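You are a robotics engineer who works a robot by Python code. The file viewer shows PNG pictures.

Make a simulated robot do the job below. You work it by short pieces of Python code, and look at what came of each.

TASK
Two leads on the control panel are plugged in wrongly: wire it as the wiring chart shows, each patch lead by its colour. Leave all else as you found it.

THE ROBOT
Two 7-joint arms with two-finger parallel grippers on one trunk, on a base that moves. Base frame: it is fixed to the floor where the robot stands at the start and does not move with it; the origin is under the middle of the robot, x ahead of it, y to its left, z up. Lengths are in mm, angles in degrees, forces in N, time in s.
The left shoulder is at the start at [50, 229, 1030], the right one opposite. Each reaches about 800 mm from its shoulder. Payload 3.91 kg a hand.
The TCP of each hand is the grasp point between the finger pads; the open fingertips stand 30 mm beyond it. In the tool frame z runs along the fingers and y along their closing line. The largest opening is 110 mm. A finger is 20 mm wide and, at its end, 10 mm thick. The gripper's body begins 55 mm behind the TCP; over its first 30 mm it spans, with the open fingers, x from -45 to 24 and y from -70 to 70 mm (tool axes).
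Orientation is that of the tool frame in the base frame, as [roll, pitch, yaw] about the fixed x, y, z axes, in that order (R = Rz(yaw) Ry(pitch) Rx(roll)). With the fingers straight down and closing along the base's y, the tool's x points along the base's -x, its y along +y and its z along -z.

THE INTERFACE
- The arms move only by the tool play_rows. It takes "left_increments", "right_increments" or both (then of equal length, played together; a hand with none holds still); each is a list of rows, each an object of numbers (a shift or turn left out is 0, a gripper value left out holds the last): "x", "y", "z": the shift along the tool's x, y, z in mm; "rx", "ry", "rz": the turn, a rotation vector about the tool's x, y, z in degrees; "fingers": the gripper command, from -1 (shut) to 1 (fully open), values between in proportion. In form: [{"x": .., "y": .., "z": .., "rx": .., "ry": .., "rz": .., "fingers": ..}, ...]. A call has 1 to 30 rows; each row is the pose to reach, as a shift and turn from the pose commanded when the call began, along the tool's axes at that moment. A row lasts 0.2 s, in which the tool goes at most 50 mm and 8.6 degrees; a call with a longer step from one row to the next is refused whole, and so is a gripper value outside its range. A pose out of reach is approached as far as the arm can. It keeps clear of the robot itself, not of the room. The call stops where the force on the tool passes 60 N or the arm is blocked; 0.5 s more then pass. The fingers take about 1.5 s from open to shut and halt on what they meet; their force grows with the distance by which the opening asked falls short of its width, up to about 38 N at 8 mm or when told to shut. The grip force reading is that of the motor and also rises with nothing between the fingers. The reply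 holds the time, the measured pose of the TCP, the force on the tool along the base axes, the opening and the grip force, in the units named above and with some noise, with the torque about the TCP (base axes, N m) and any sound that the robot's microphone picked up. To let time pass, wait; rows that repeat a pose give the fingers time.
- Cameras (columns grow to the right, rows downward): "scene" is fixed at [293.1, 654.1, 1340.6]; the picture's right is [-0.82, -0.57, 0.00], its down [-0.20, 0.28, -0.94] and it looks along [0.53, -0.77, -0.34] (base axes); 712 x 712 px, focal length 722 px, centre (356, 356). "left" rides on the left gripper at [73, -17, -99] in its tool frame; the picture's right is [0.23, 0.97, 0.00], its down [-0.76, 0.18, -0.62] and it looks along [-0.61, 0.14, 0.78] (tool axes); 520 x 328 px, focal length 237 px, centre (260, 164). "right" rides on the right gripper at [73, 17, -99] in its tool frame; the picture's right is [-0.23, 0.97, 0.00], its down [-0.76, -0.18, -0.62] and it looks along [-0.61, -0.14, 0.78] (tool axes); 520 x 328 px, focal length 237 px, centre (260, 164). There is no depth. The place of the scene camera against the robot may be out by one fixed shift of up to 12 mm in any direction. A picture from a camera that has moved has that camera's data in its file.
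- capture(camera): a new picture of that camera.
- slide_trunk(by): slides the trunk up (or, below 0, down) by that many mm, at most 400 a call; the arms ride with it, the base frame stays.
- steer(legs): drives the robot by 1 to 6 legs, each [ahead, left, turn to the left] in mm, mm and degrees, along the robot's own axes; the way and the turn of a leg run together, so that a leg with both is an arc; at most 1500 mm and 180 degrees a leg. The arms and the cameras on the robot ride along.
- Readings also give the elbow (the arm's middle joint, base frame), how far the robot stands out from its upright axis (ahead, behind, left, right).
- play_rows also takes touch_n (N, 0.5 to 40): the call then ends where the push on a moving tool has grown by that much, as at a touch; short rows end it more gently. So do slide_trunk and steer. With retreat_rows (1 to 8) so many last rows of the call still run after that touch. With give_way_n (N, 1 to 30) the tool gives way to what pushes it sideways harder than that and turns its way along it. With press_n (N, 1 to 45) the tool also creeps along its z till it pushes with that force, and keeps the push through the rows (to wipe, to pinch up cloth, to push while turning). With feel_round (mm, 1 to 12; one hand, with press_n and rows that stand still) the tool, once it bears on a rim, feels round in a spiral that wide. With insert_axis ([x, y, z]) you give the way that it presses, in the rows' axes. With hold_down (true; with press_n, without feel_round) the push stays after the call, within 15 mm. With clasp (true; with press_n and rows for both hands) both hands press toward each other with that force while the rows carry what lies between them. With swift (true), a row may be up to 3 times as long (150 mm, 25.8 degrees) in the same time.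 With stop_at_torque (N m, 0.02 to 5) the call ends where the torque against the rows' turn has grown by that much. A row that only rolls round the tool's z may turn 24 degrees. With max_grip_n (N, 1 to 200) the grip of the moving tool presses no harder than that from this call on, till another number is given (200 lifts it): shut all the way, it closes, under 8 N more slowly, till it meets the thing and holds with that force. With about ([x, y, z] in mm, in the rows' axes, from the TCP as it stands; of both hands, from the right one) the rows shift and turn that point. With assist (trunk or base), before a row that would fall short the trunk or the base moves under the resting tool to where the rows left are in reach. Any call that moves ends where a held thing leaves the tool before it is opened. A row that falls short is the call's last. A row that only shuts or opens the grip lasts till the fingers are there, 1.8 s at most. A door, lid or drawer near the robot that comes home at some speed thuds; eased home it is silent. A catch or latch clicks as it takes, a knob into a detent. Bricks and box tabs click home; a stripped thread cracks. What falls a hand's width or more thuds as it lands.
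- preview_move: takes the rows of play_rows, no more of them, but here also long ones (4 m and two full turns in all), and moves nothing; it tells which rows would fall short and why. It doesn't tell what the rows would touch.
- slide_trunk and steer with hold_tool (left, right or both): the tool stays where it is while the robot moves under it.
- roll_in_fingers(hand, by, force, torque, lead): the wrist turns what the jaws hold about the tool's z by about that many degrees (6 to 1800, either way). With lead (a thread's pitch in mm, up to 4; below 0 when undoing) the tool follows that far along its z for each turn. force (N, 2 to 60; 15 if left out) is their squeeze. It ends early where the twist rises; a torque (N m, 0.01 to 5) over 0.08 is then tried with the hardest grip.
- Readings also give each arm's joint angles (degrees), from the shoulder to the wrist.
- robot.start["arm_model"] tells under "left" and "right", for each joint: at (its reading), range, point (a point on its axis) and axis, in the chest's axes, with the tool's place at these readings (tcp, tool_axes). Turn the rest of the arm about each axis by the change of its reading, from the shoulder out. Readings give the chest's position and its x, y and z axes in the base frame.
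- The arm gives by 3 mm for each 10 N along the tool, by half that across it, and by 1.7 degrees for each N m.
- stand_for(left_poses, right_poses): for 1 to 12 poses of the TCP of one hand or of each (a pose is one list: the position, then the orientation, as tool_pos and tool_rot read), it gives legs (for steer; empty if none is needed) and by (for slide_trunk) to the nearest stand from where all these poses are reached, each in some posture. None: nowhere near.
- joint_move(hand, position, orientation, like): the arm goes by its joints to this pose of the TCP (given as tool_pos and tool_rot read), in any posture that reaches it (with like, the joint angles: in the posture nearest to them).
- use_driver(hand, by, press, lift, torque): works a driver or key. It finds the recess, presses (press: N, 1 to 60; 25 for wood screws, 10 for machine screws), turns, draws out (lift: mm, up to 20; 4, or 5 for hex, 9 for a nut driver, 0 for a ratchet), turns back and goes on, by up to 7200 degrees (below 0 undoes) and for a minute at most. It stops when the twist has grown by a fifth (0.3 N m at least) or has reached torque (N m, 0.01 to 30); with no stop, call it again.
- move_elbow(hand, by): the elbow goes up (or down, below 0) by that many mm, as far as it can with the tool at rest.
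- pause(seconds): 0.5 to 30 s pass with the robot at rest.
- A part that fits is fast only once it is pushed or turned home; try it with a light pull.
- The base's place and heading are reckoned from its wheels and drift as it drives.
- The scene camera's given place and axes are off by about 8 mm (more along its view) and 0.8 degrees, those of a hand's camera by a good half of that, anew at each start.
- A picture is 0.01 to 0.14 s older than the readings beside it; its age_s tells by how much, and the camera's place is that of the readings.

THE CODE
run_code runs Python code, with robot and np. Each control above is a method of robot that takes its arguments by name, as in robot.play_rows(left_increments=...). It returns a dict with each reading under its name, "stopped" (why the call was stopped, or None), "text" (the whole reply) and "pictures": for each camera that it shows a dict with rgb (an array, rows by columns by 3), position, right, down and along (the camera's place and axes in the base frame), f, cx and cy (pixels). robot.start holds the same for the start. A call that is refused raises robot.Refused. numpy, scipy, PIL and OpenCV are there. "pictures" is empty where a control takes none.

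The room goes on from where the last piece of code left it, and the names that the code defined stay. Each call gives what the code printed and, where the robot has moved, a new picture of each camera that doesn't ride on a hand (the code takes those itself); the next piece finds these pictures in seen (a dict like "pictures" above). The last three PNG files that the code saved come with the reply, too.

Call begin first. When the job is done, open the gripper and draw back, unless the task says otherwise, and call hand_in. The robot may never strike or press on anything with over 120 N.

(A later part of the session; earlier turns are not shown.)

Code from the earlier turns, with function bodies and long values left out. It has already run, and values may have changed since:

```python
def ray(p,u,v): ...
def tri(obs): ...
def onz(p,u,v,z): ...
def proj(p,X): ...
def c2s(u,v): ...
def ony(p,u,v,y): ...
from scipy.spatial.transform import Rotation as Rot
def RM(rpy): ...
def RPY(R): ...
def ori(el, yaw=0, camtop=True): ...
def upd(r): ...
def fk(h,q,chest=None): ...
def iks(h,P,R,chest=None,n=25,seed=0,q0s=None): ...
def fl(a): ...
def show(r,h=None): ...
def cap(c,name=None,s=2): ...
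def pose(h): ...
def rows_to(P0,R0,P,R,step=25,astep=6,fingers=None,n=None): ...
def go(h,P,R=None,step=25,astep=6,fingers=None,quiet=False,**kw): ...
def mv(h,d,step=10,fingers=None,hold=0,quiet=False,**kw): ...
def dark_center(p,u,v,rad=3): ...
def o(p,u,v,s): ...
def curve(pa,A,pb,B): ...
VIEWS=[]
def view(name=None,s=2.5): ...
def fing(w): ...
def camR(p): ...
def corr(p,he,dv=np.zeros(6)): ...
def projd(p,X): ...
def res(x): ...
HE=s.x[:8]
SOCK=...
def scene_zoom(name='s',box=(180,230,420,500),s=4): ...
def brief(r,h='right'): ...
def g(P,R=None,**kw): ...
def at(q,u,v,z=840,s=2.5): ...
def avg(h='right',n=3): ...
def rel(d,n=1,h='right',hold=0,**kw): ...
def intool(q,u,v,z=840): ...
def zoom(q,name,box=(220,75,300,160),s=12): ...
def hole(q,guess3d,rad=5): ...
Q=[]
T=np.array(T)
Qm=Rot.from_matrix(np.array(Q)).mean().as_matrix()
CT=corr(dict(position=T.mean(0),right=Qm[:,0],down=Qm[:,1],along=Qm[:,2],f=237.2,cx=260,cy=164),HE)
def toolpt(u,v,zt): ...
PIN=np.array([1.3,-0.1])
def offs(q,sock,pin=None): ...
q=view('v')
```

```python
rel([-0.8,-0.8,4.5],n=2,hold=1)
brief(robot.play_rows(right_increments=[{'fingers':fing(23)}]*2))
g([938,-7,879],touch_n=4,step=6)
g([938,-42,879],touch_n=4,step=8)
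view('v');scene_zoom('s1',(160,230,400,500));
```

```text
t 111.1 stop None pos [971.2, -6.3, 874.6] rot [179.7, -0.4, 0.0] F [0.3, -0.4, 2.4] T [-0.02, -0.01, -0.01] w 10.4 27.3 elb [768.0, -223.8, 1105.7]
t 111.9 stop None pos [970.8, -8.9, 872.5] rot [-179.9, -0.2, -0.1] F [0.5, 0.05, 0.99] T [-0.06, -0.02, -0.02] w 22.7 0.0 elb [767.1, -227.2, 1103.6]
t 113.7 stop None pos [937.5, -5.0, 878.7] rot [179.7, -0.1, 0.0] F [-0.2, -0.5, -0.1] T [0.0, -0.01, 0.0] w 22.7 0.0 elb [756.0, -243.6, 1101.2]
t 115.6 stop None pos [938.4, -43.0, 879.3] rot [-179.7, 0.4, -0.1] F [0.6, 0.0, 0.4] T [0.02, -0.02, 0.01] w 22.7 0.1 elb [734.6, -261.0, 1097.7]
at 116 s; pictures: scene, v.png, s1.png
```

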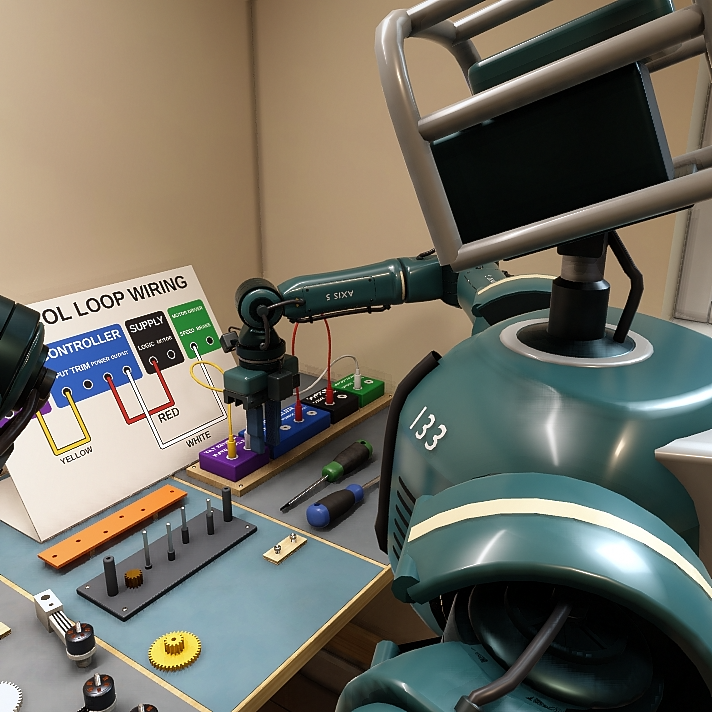

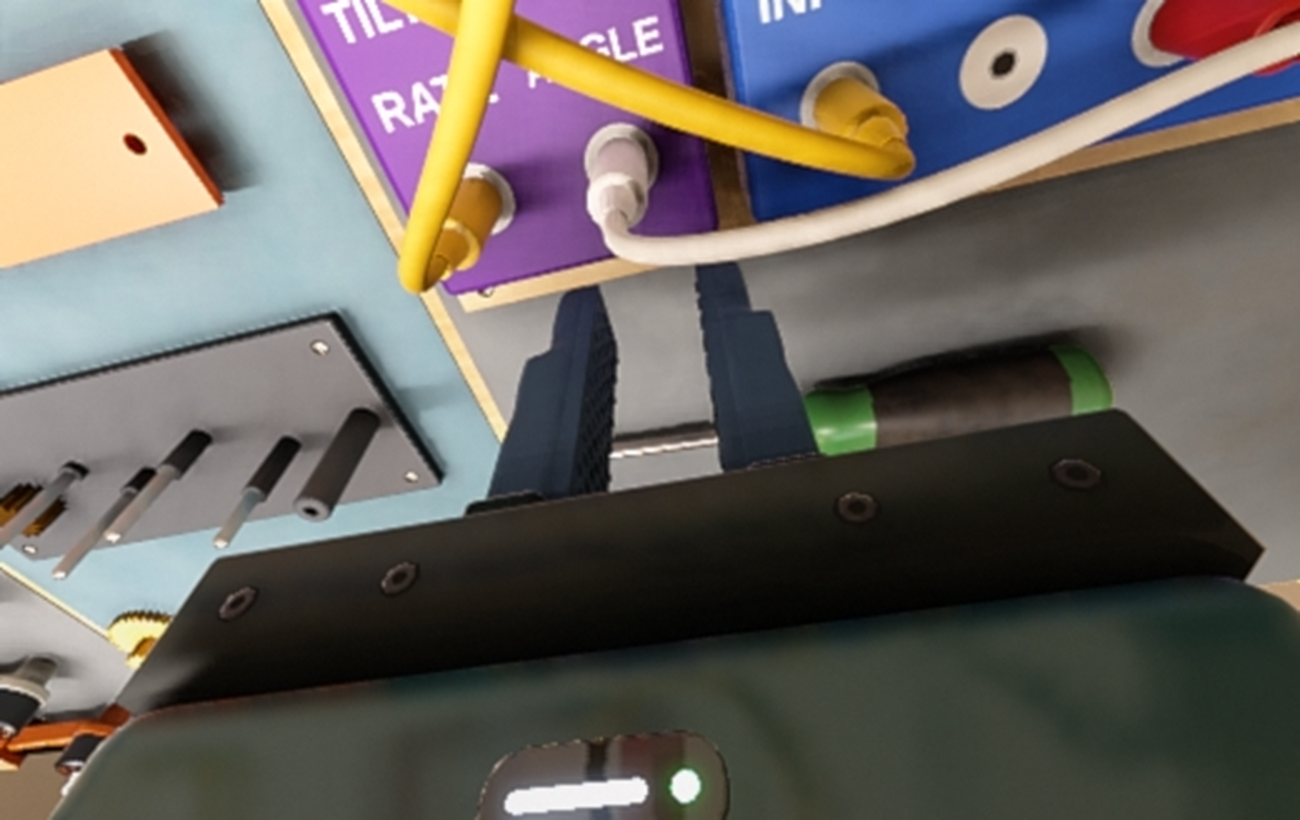

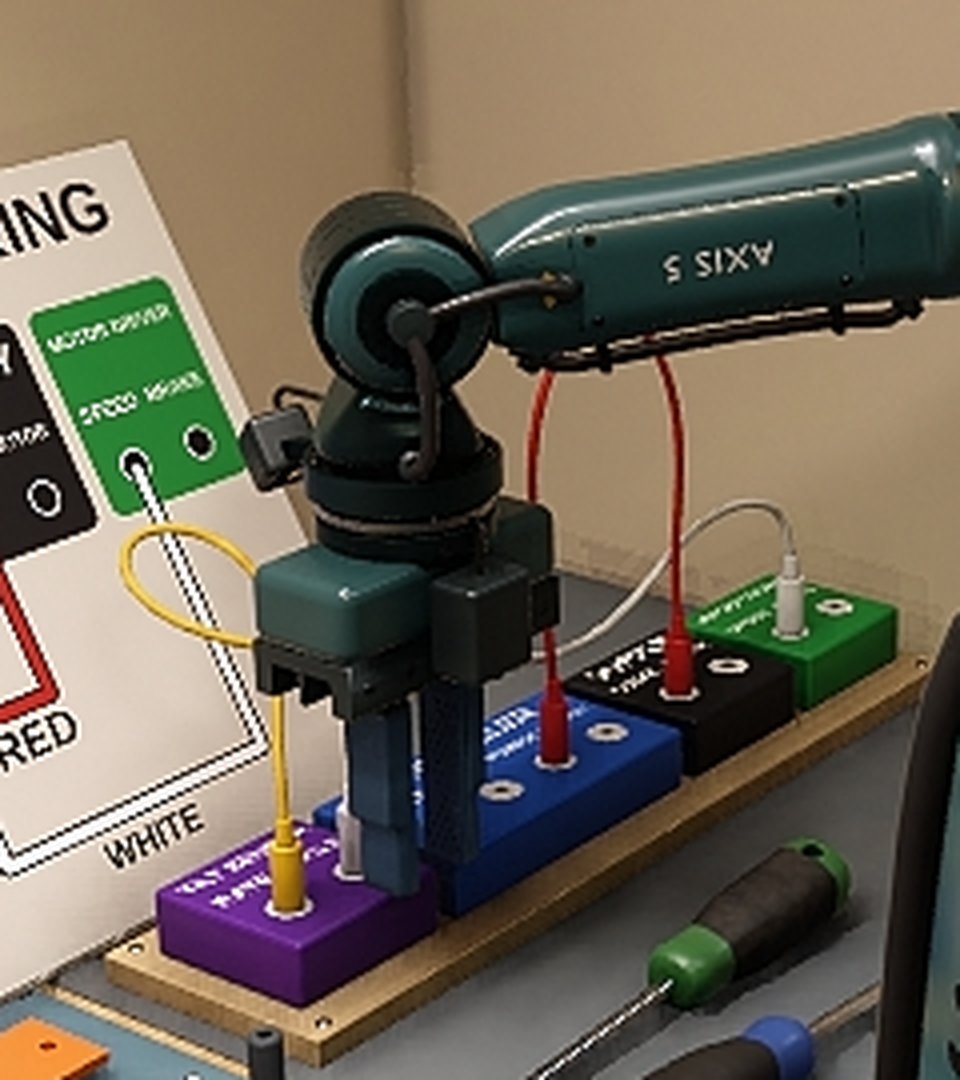

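```python
q=VIEWS[-1];P,R=q['tool'];print(P+R@toolpt(621/2.5,160/2.5,P[2]-840))
g([955,-42.3,875],touch_n=4,step=6)
g([971.5,-42.3,875],touch_n=4,step=4)
q=view('v');zoom(q,'z');scene_zoom('s1',(160,230,400,500));
```

```text
[973.78 -42.42 839.75]
t 116.8 stop None pos [954.2, -41.5, 873.0] rot [179.8, 0.1, 0.0] F [-0.2, 0.2, -0.1] T [0.01, -0.01, 0.0] w 22.7 0.0 elb [744.1, -252.2, 1099.7]
t 118.2 stop None pos [970.7, -41.8, 877.4] rot [-179.8, -0.3, 0.0] F [-0.9, 0.1, -0.1] T [0.0, 0.01, 0.0] w 22.7 0.1 elb [752.5, -244.9, 1104.9]
at 118 s; pictures: scene, v.png, z.png, s1.png
```

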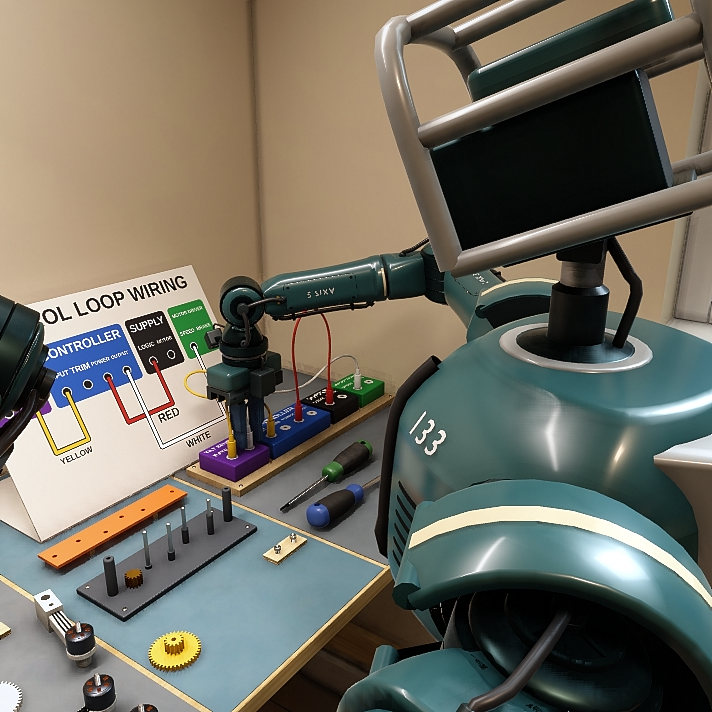

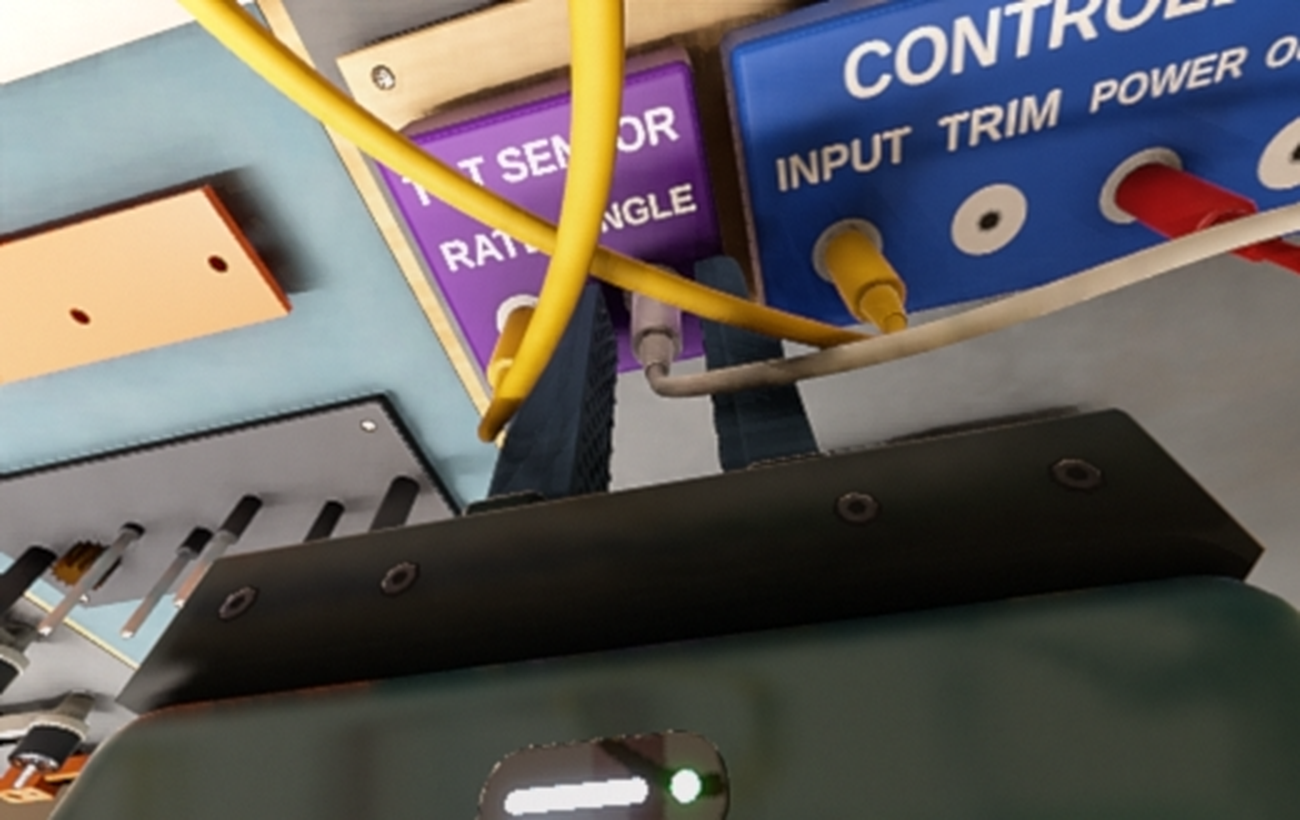

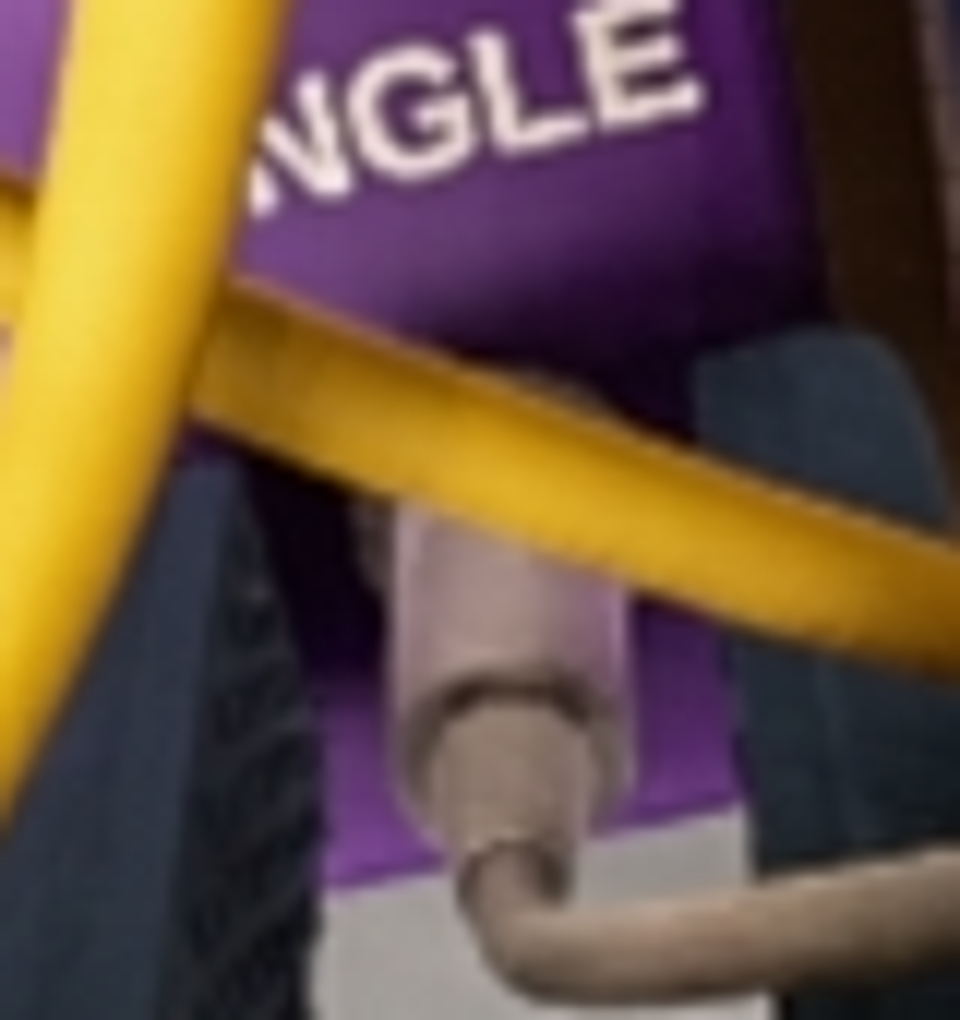

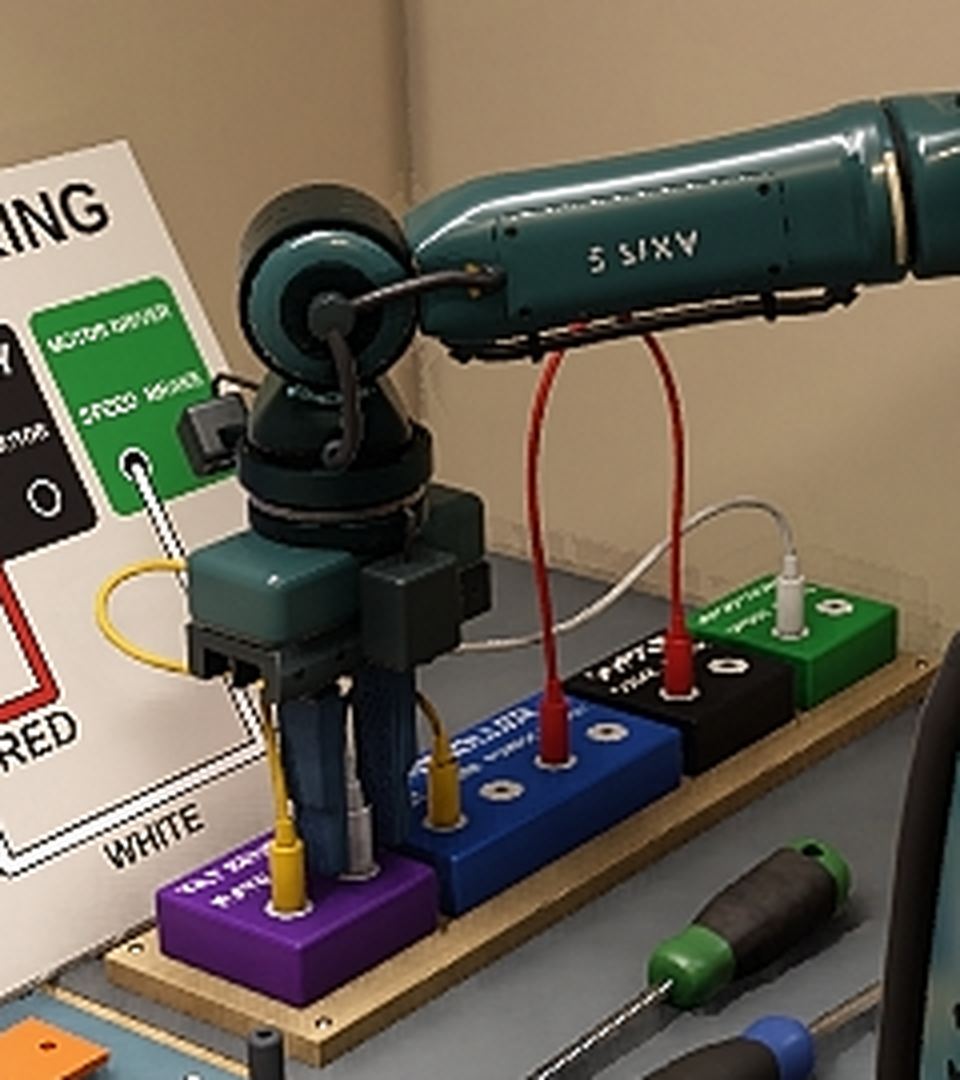

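```python
rel([1,-0.4,-2.2],n=2,hold=1)
brief(robot.play_rows(right_increments=[{'fingers':-1}]*2,max_grip_n=30))
G2=avg(n=1);WREF1=view('v0')
```

```text
t 119.0 stop None pos [973.6, -43.0, 874.6] rot [-179.8, -0.3, 0.0] F [-0.3, 0.6, 0.3] T [-0.01, -0.02, 0.01] w 22.7 0.0 elb [750.2, -243.4, 1104.8]
t 120.3 stop None pos [973.5, -43.0, 874.7] rot [-180.0, -0.4, 0.0] F [-0.13, -0.15, 0.08] T [0.04, -0.01, -0.01] w 10.3 27.7 elb [751.2, -243.4, 1105.8]
avg [973.5 -43.  874.7] [-180.    -0.4    0. ] [ 0.19  0.36 -0.12]
at 121 s; pictures: scene, v0.png
```

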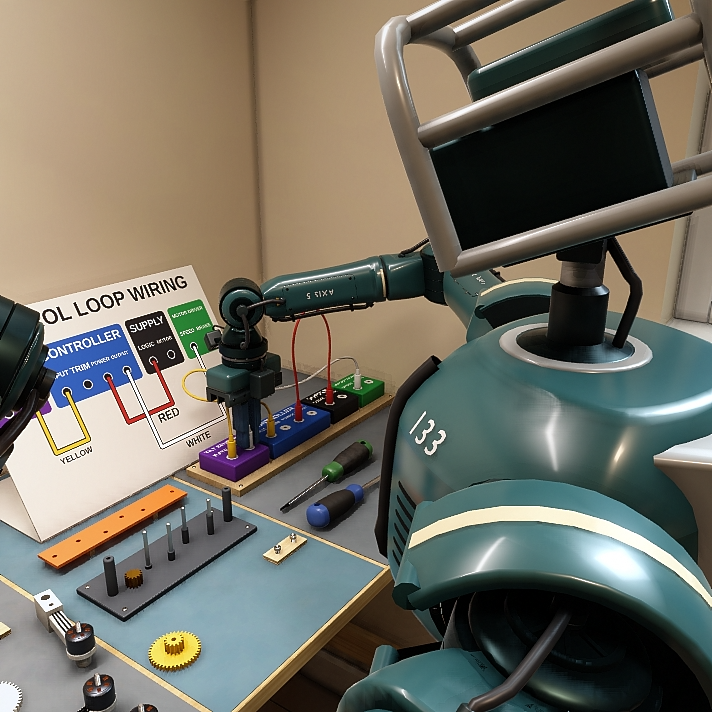

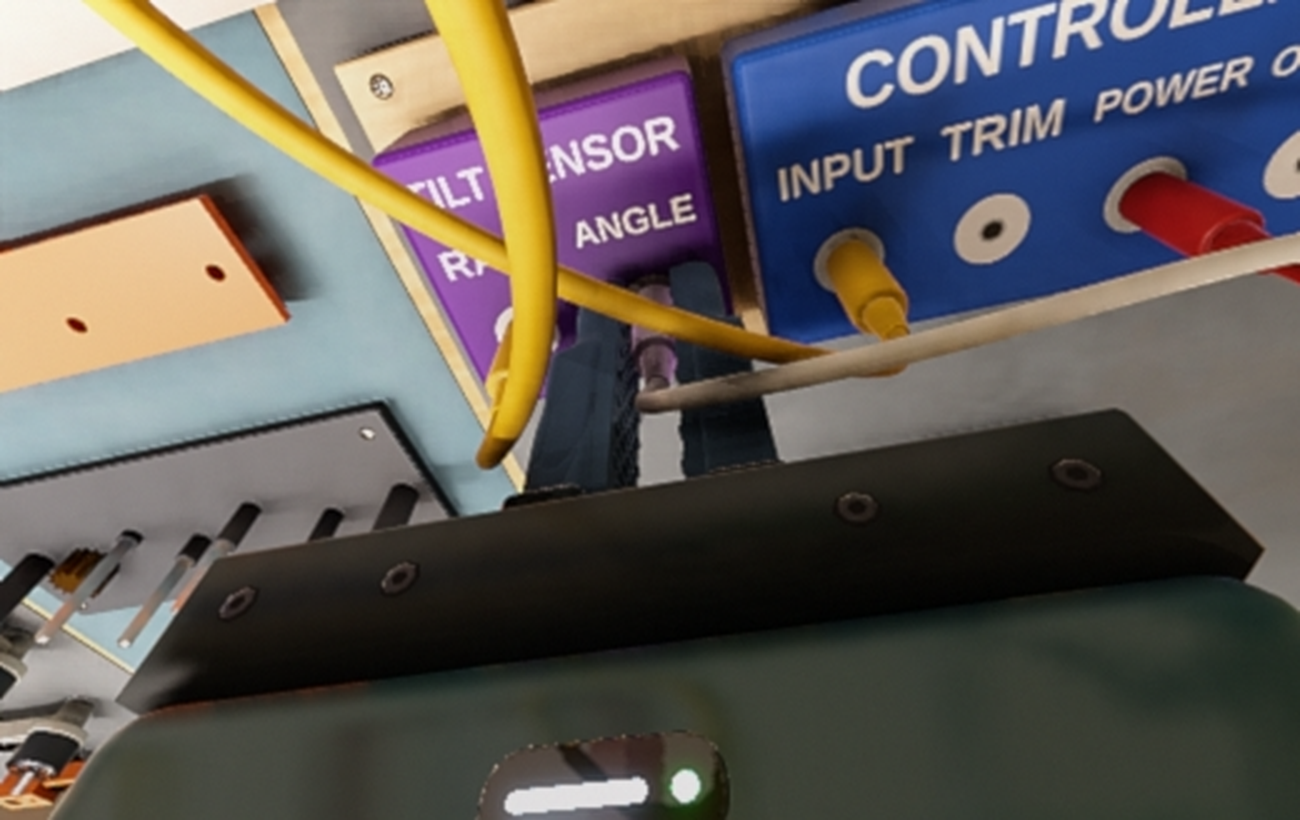

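```python
rel([0,0,17],n=8,hold=1)
WREF2=view('v0');zoom(WREF2,'z')
P,R=WREF2['tool'];print(toolpt(*hole(WREF2,[*SOCK['angle'],840]),P[2]-840))
rel([0,0,14],n=3,hold=1)
WREF3=view('v1');P,R=WREF3['tool'];print(toolpt(*hole(WREF3,[*SOCK['angle'],840]),P[2]-840))
```

```text
t 122.7 stop None pos [974.3, -42.4, 891.1] rot [-179.9, -0.4, 0.0] F [-0.3, 0.3, -1.1] T [-0.02, 0.05, 0.05] w 10.3 27.2 elb [750.5, -244.5, 1105.7]
['heard: pop']
[-0.54  0.63 51.1 ]
t 123.6 stop None pos [972.9, -44.0, 905.7] rot [-179.9, -0.4, 0.0] F [0.2, 0.3, 0.3] T [0.02, 0.02, 0.01] w 10.3 27.3 elb [749.5, -247.3, 1106.9]
[-1.4 -0.2 65.7]
at 124 s; pictures: scene, v0.png, z.png, v1.png
```

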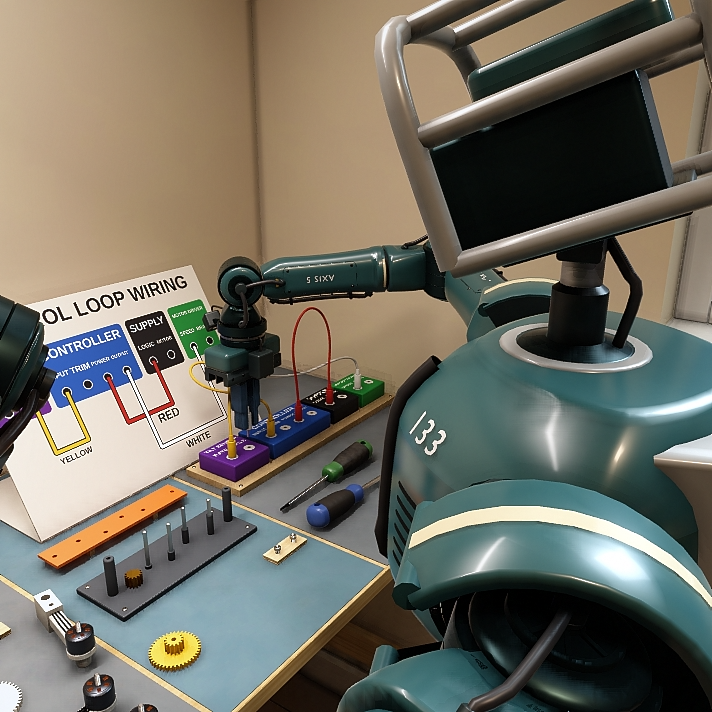

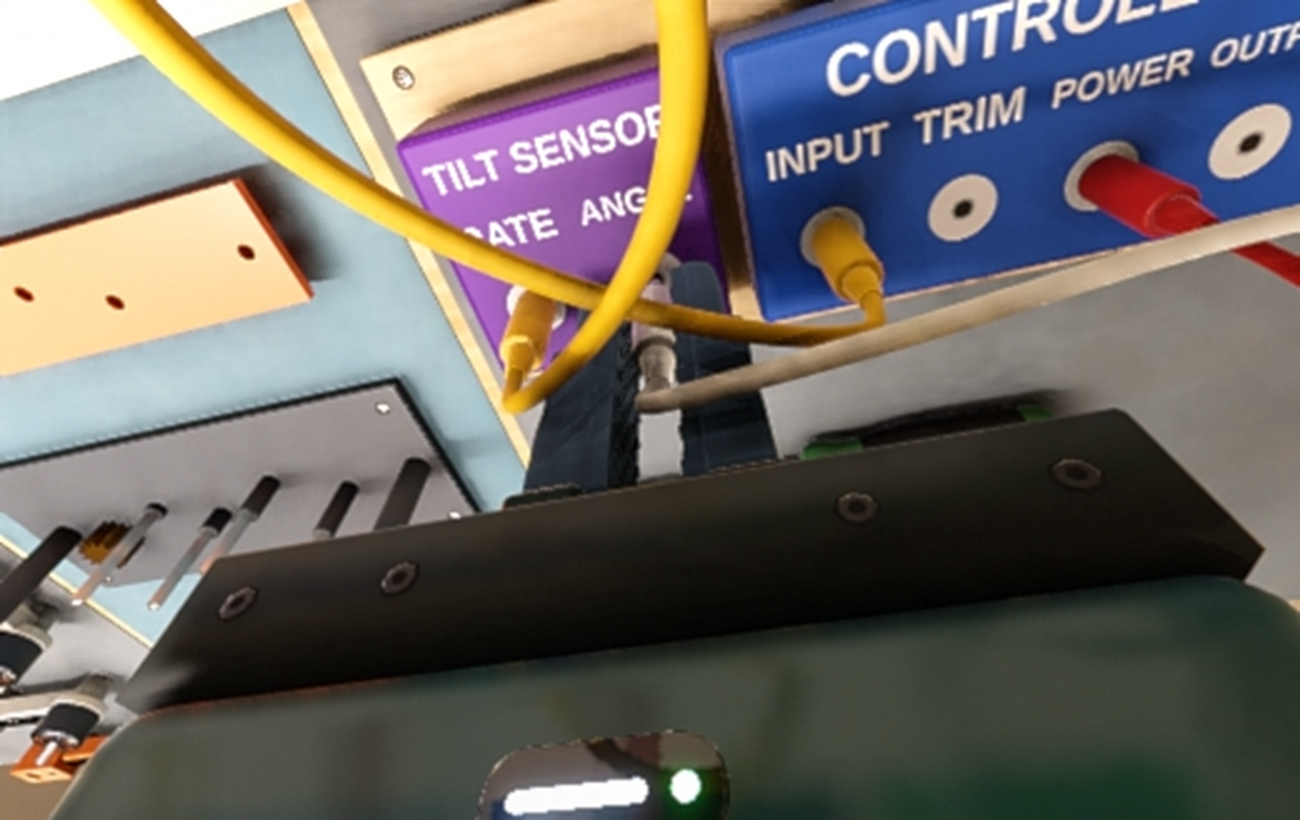

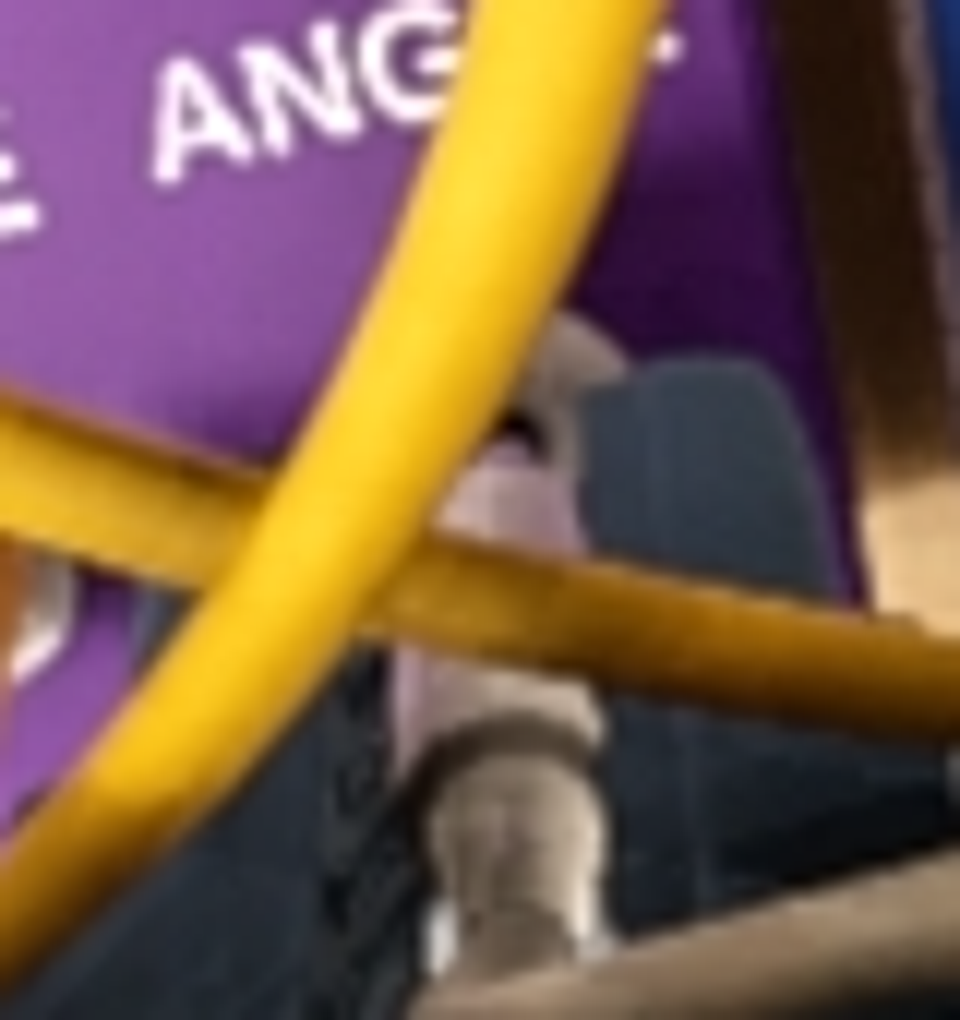

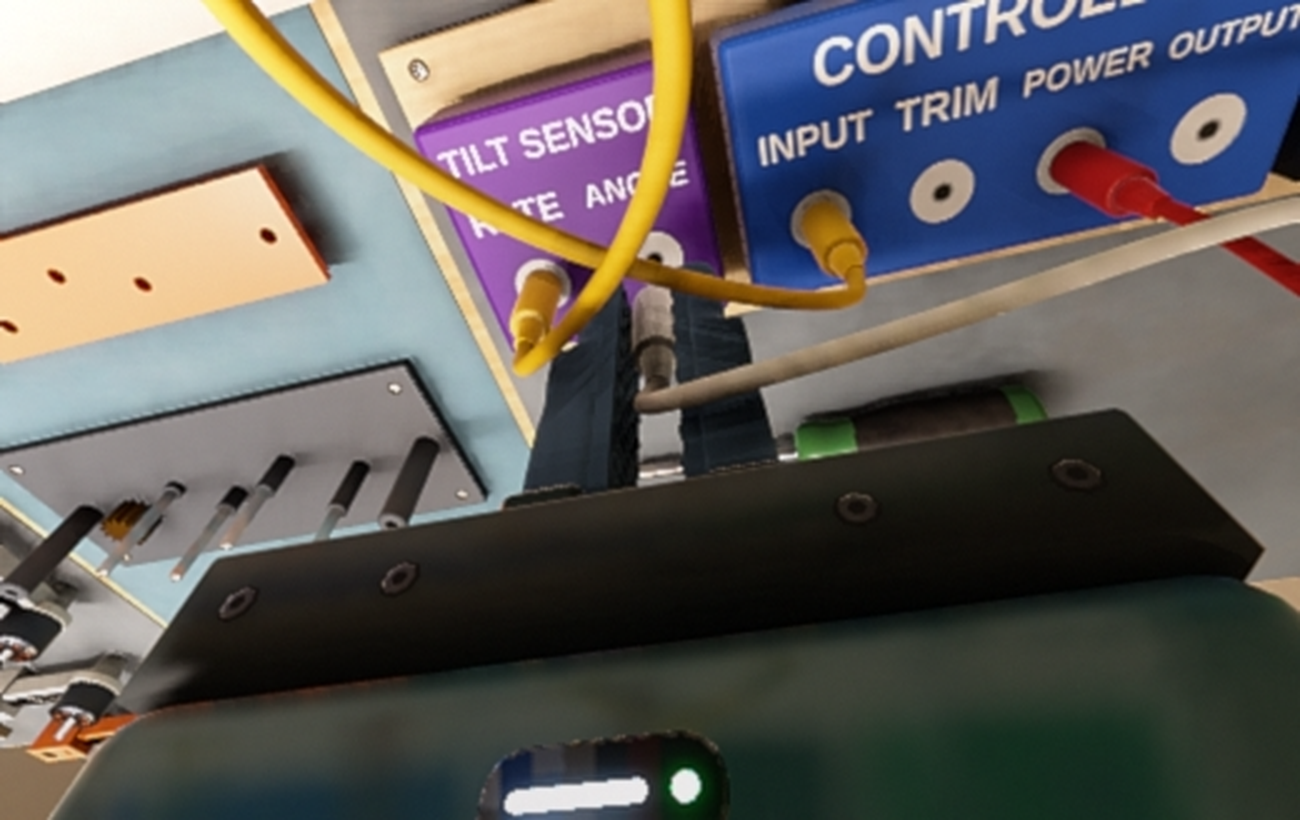

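```python
g([968,-62,935],touch_n=3,step=8)
g([968,-86,970],touch_n=3,step=8);scene_zoom('s0',(180,230,420,500))
g([1000,-115,978],touch_n=3,step=8)
g([1040,-145,975],touch_n=3,step=8);scene_zoom('s1',(180,230,420,500));view('v');
```

```text
t 125.4 stop None pos [967.7, -60.9, 934.7] rot [179.9, 0.0, 0.0] F [0.0, 0.0, -0.1] T [-0.01, 0.01, -0.01] w 10.3 27.8 elb [738.9, -255.8, 1108.0]
t 127.5 stop None pos [968.8, -86.0, 969.6] rot [-180.0, 0.0, 0.0] F [-0.1, 0.0, -0.9] T [0.01, 0.02, 0.0] w 10.3 27.2 elb [732.4, -261.4, 1113.0]
t 129.7 stop None pos [999.9, -113.8, 977.9] rot [179.9, 0.1, 0.1] F [-0.6, 0.3, 0.5] T [0.01, 0.02, -0.01] w 10.3 27.1 elb [739.4, -254.4, 1119.7]
t 132.5 stop None pos [1041.2, -145.7, 975.9] rot [179.9, 0.1, 0.0] F [0.6, -0.1, 1.1] T [0.02, 0.0, 0.02] w 10.3 26.9 elb [755.4, -237.9, 1124.4]
at 134 s; pictures: scene, s0.png, s1.png, v.png
```

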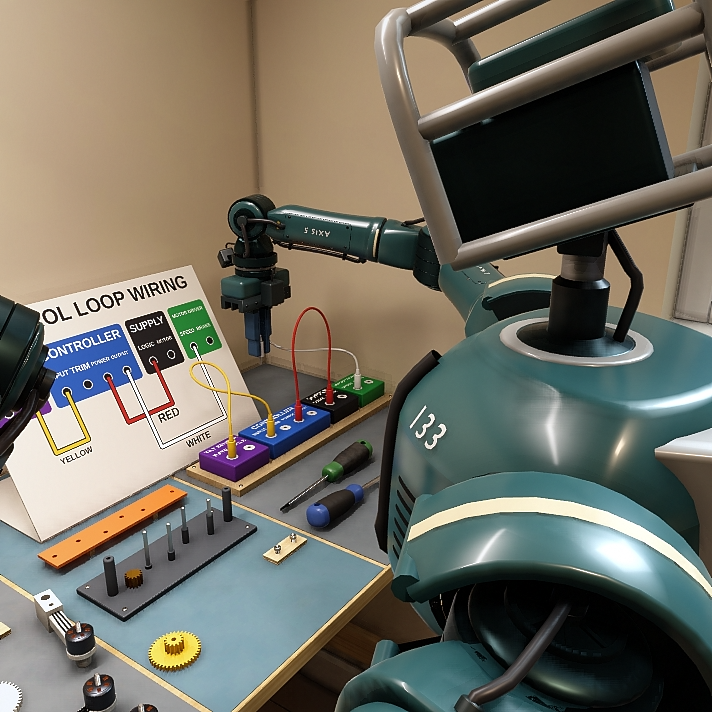

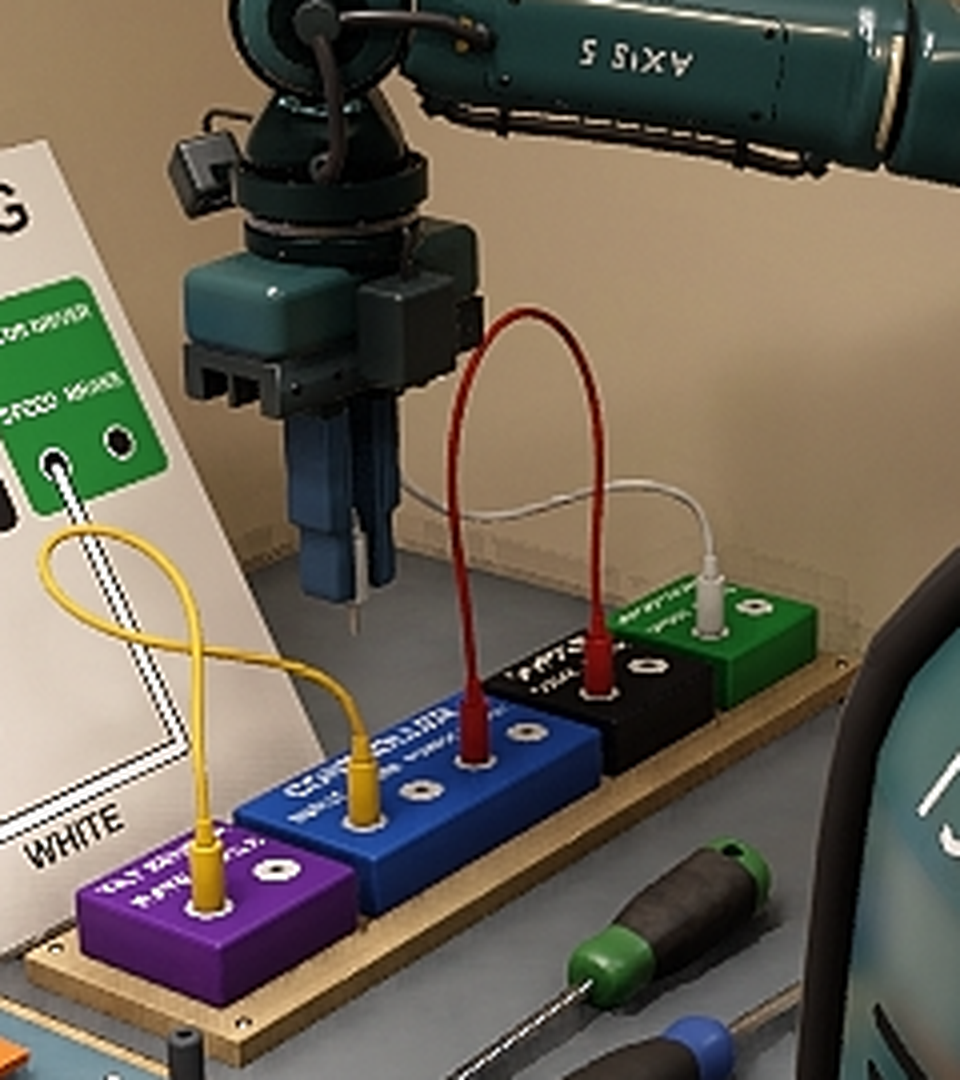

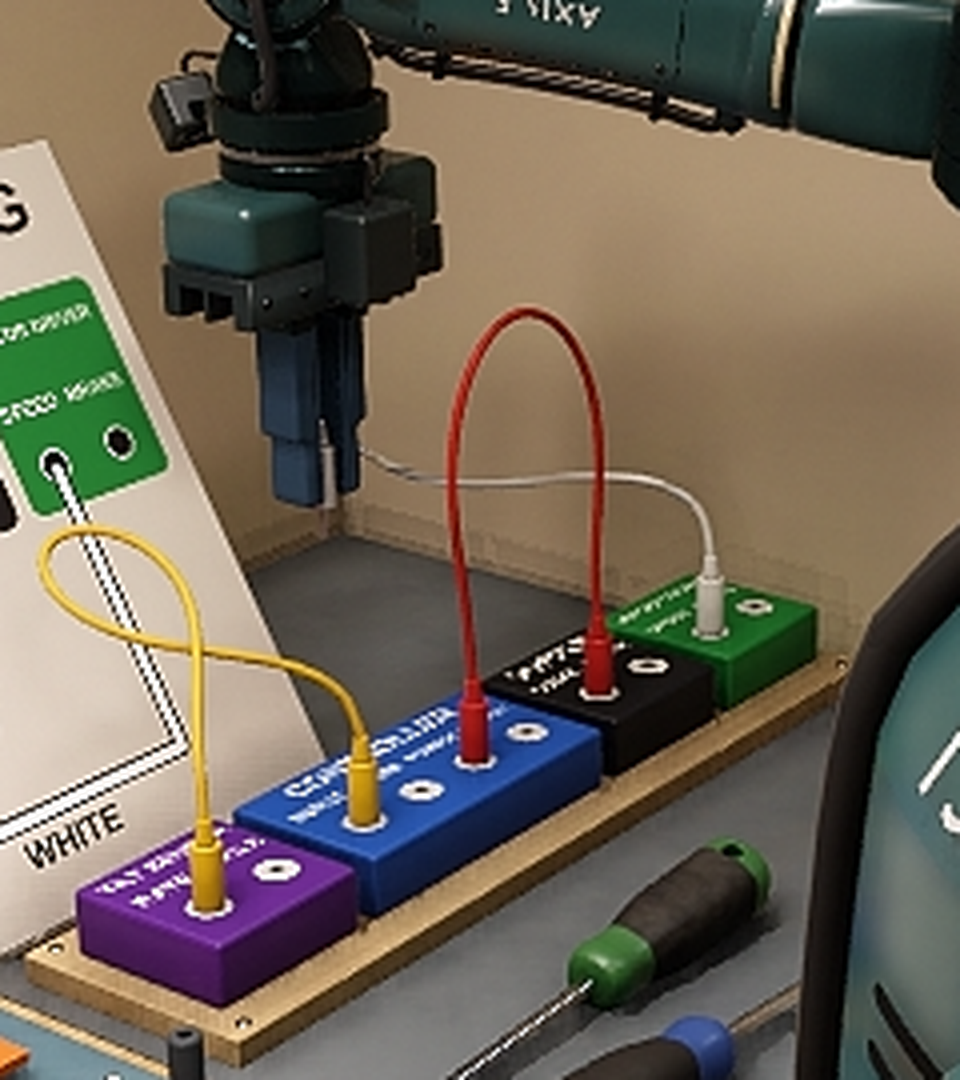

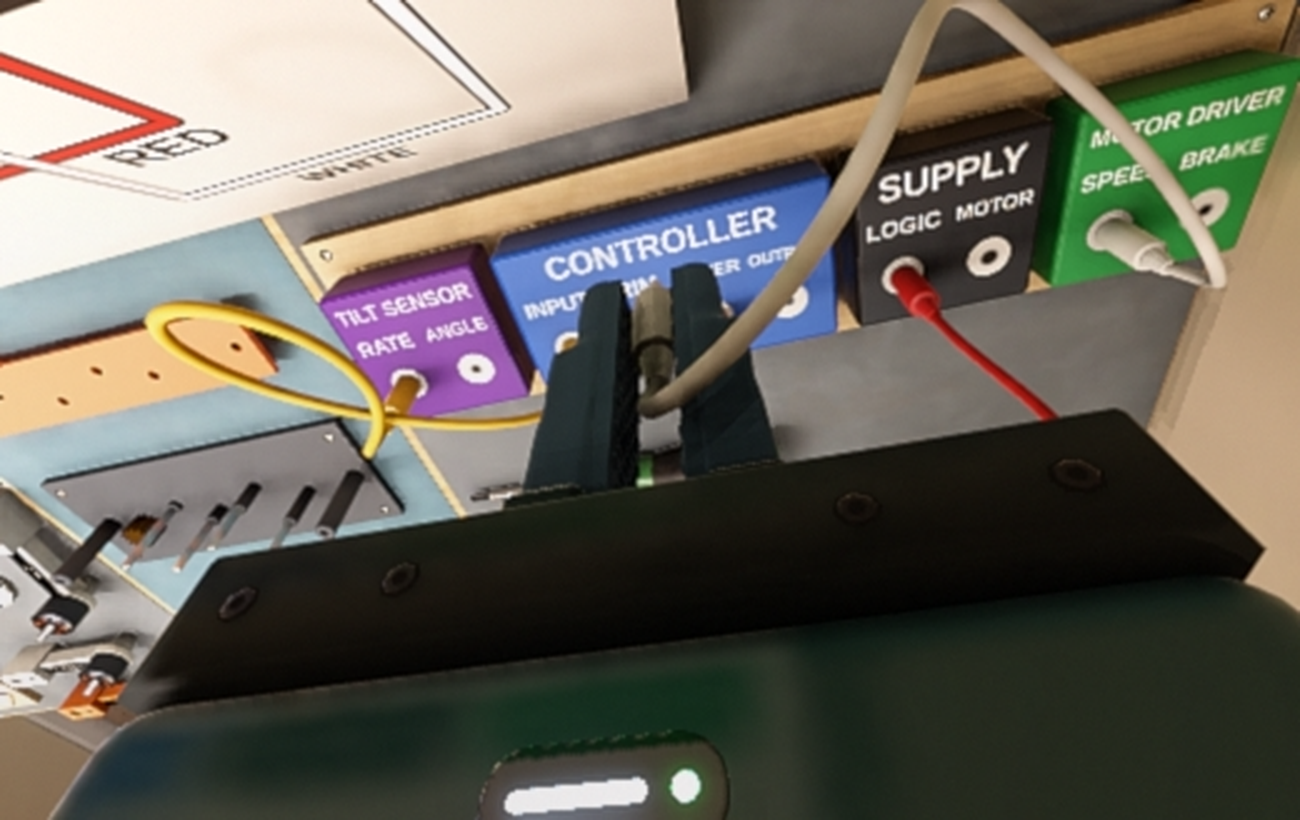

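```python
g([1042,-194,965],touch_n=3,step=10)
g([1042,-194,912],touch_n=3,step=10)
g([1003,-195,901],touch_n=3,step=8);scene_zoom('s0')
g([976,-195,897],touch_n=3,step=5)
PIN=np.array([0.3,0.0])
q=view('v');zoom(q,'z');d=offs(q,[975.5,-195.5])
```

```text
t 138.9 stop None pos [1040.5, -194.0, 966.3] rot [-179.8, -0.4, 0.1] F [0.4, -0.2, -0.1] T [0.02, -0.02, 0.01] w 10.3 27.7 elb [747.5, -249.2, 1115.2]
t 141.7 stop None pos [1042.0, -195.7, 909.3] rot [-179.7, 0.2, 0.0] F [0.1, -0.7, -0.3] T [0.0, 0.0, -0.02] w 10.3 27.4 elb [745.8, -245.6, 1102.2]
t 143.9 stop None pos [1002.2, -193.2, 901.4] rot [179.7, -0.1, 0.0] F [1.6, -0.5, -0.4] T [-0.03, 0.01, 0.04] w 10.3 27.6 elb [714.0, -277.0, 1095.0]
t 146.8 stop None pos [976.3, -196.5, 899.0] rot [-179.7, 0.4, 0.1] F [0.1, 0.4, -1.0] T [0.0, 0.01, 0.0] w 10.3 27.2 elb [690.3, -292.3, 1093.0]
hole px 261.6 108.0 in tool [-1.89 -0.9  59.  ] world [ 974.   -195.29  840.02] shift [-2.19  0.9   0.02]
at 147 s; pictures: scene, s0.png, v.png, z.png
```

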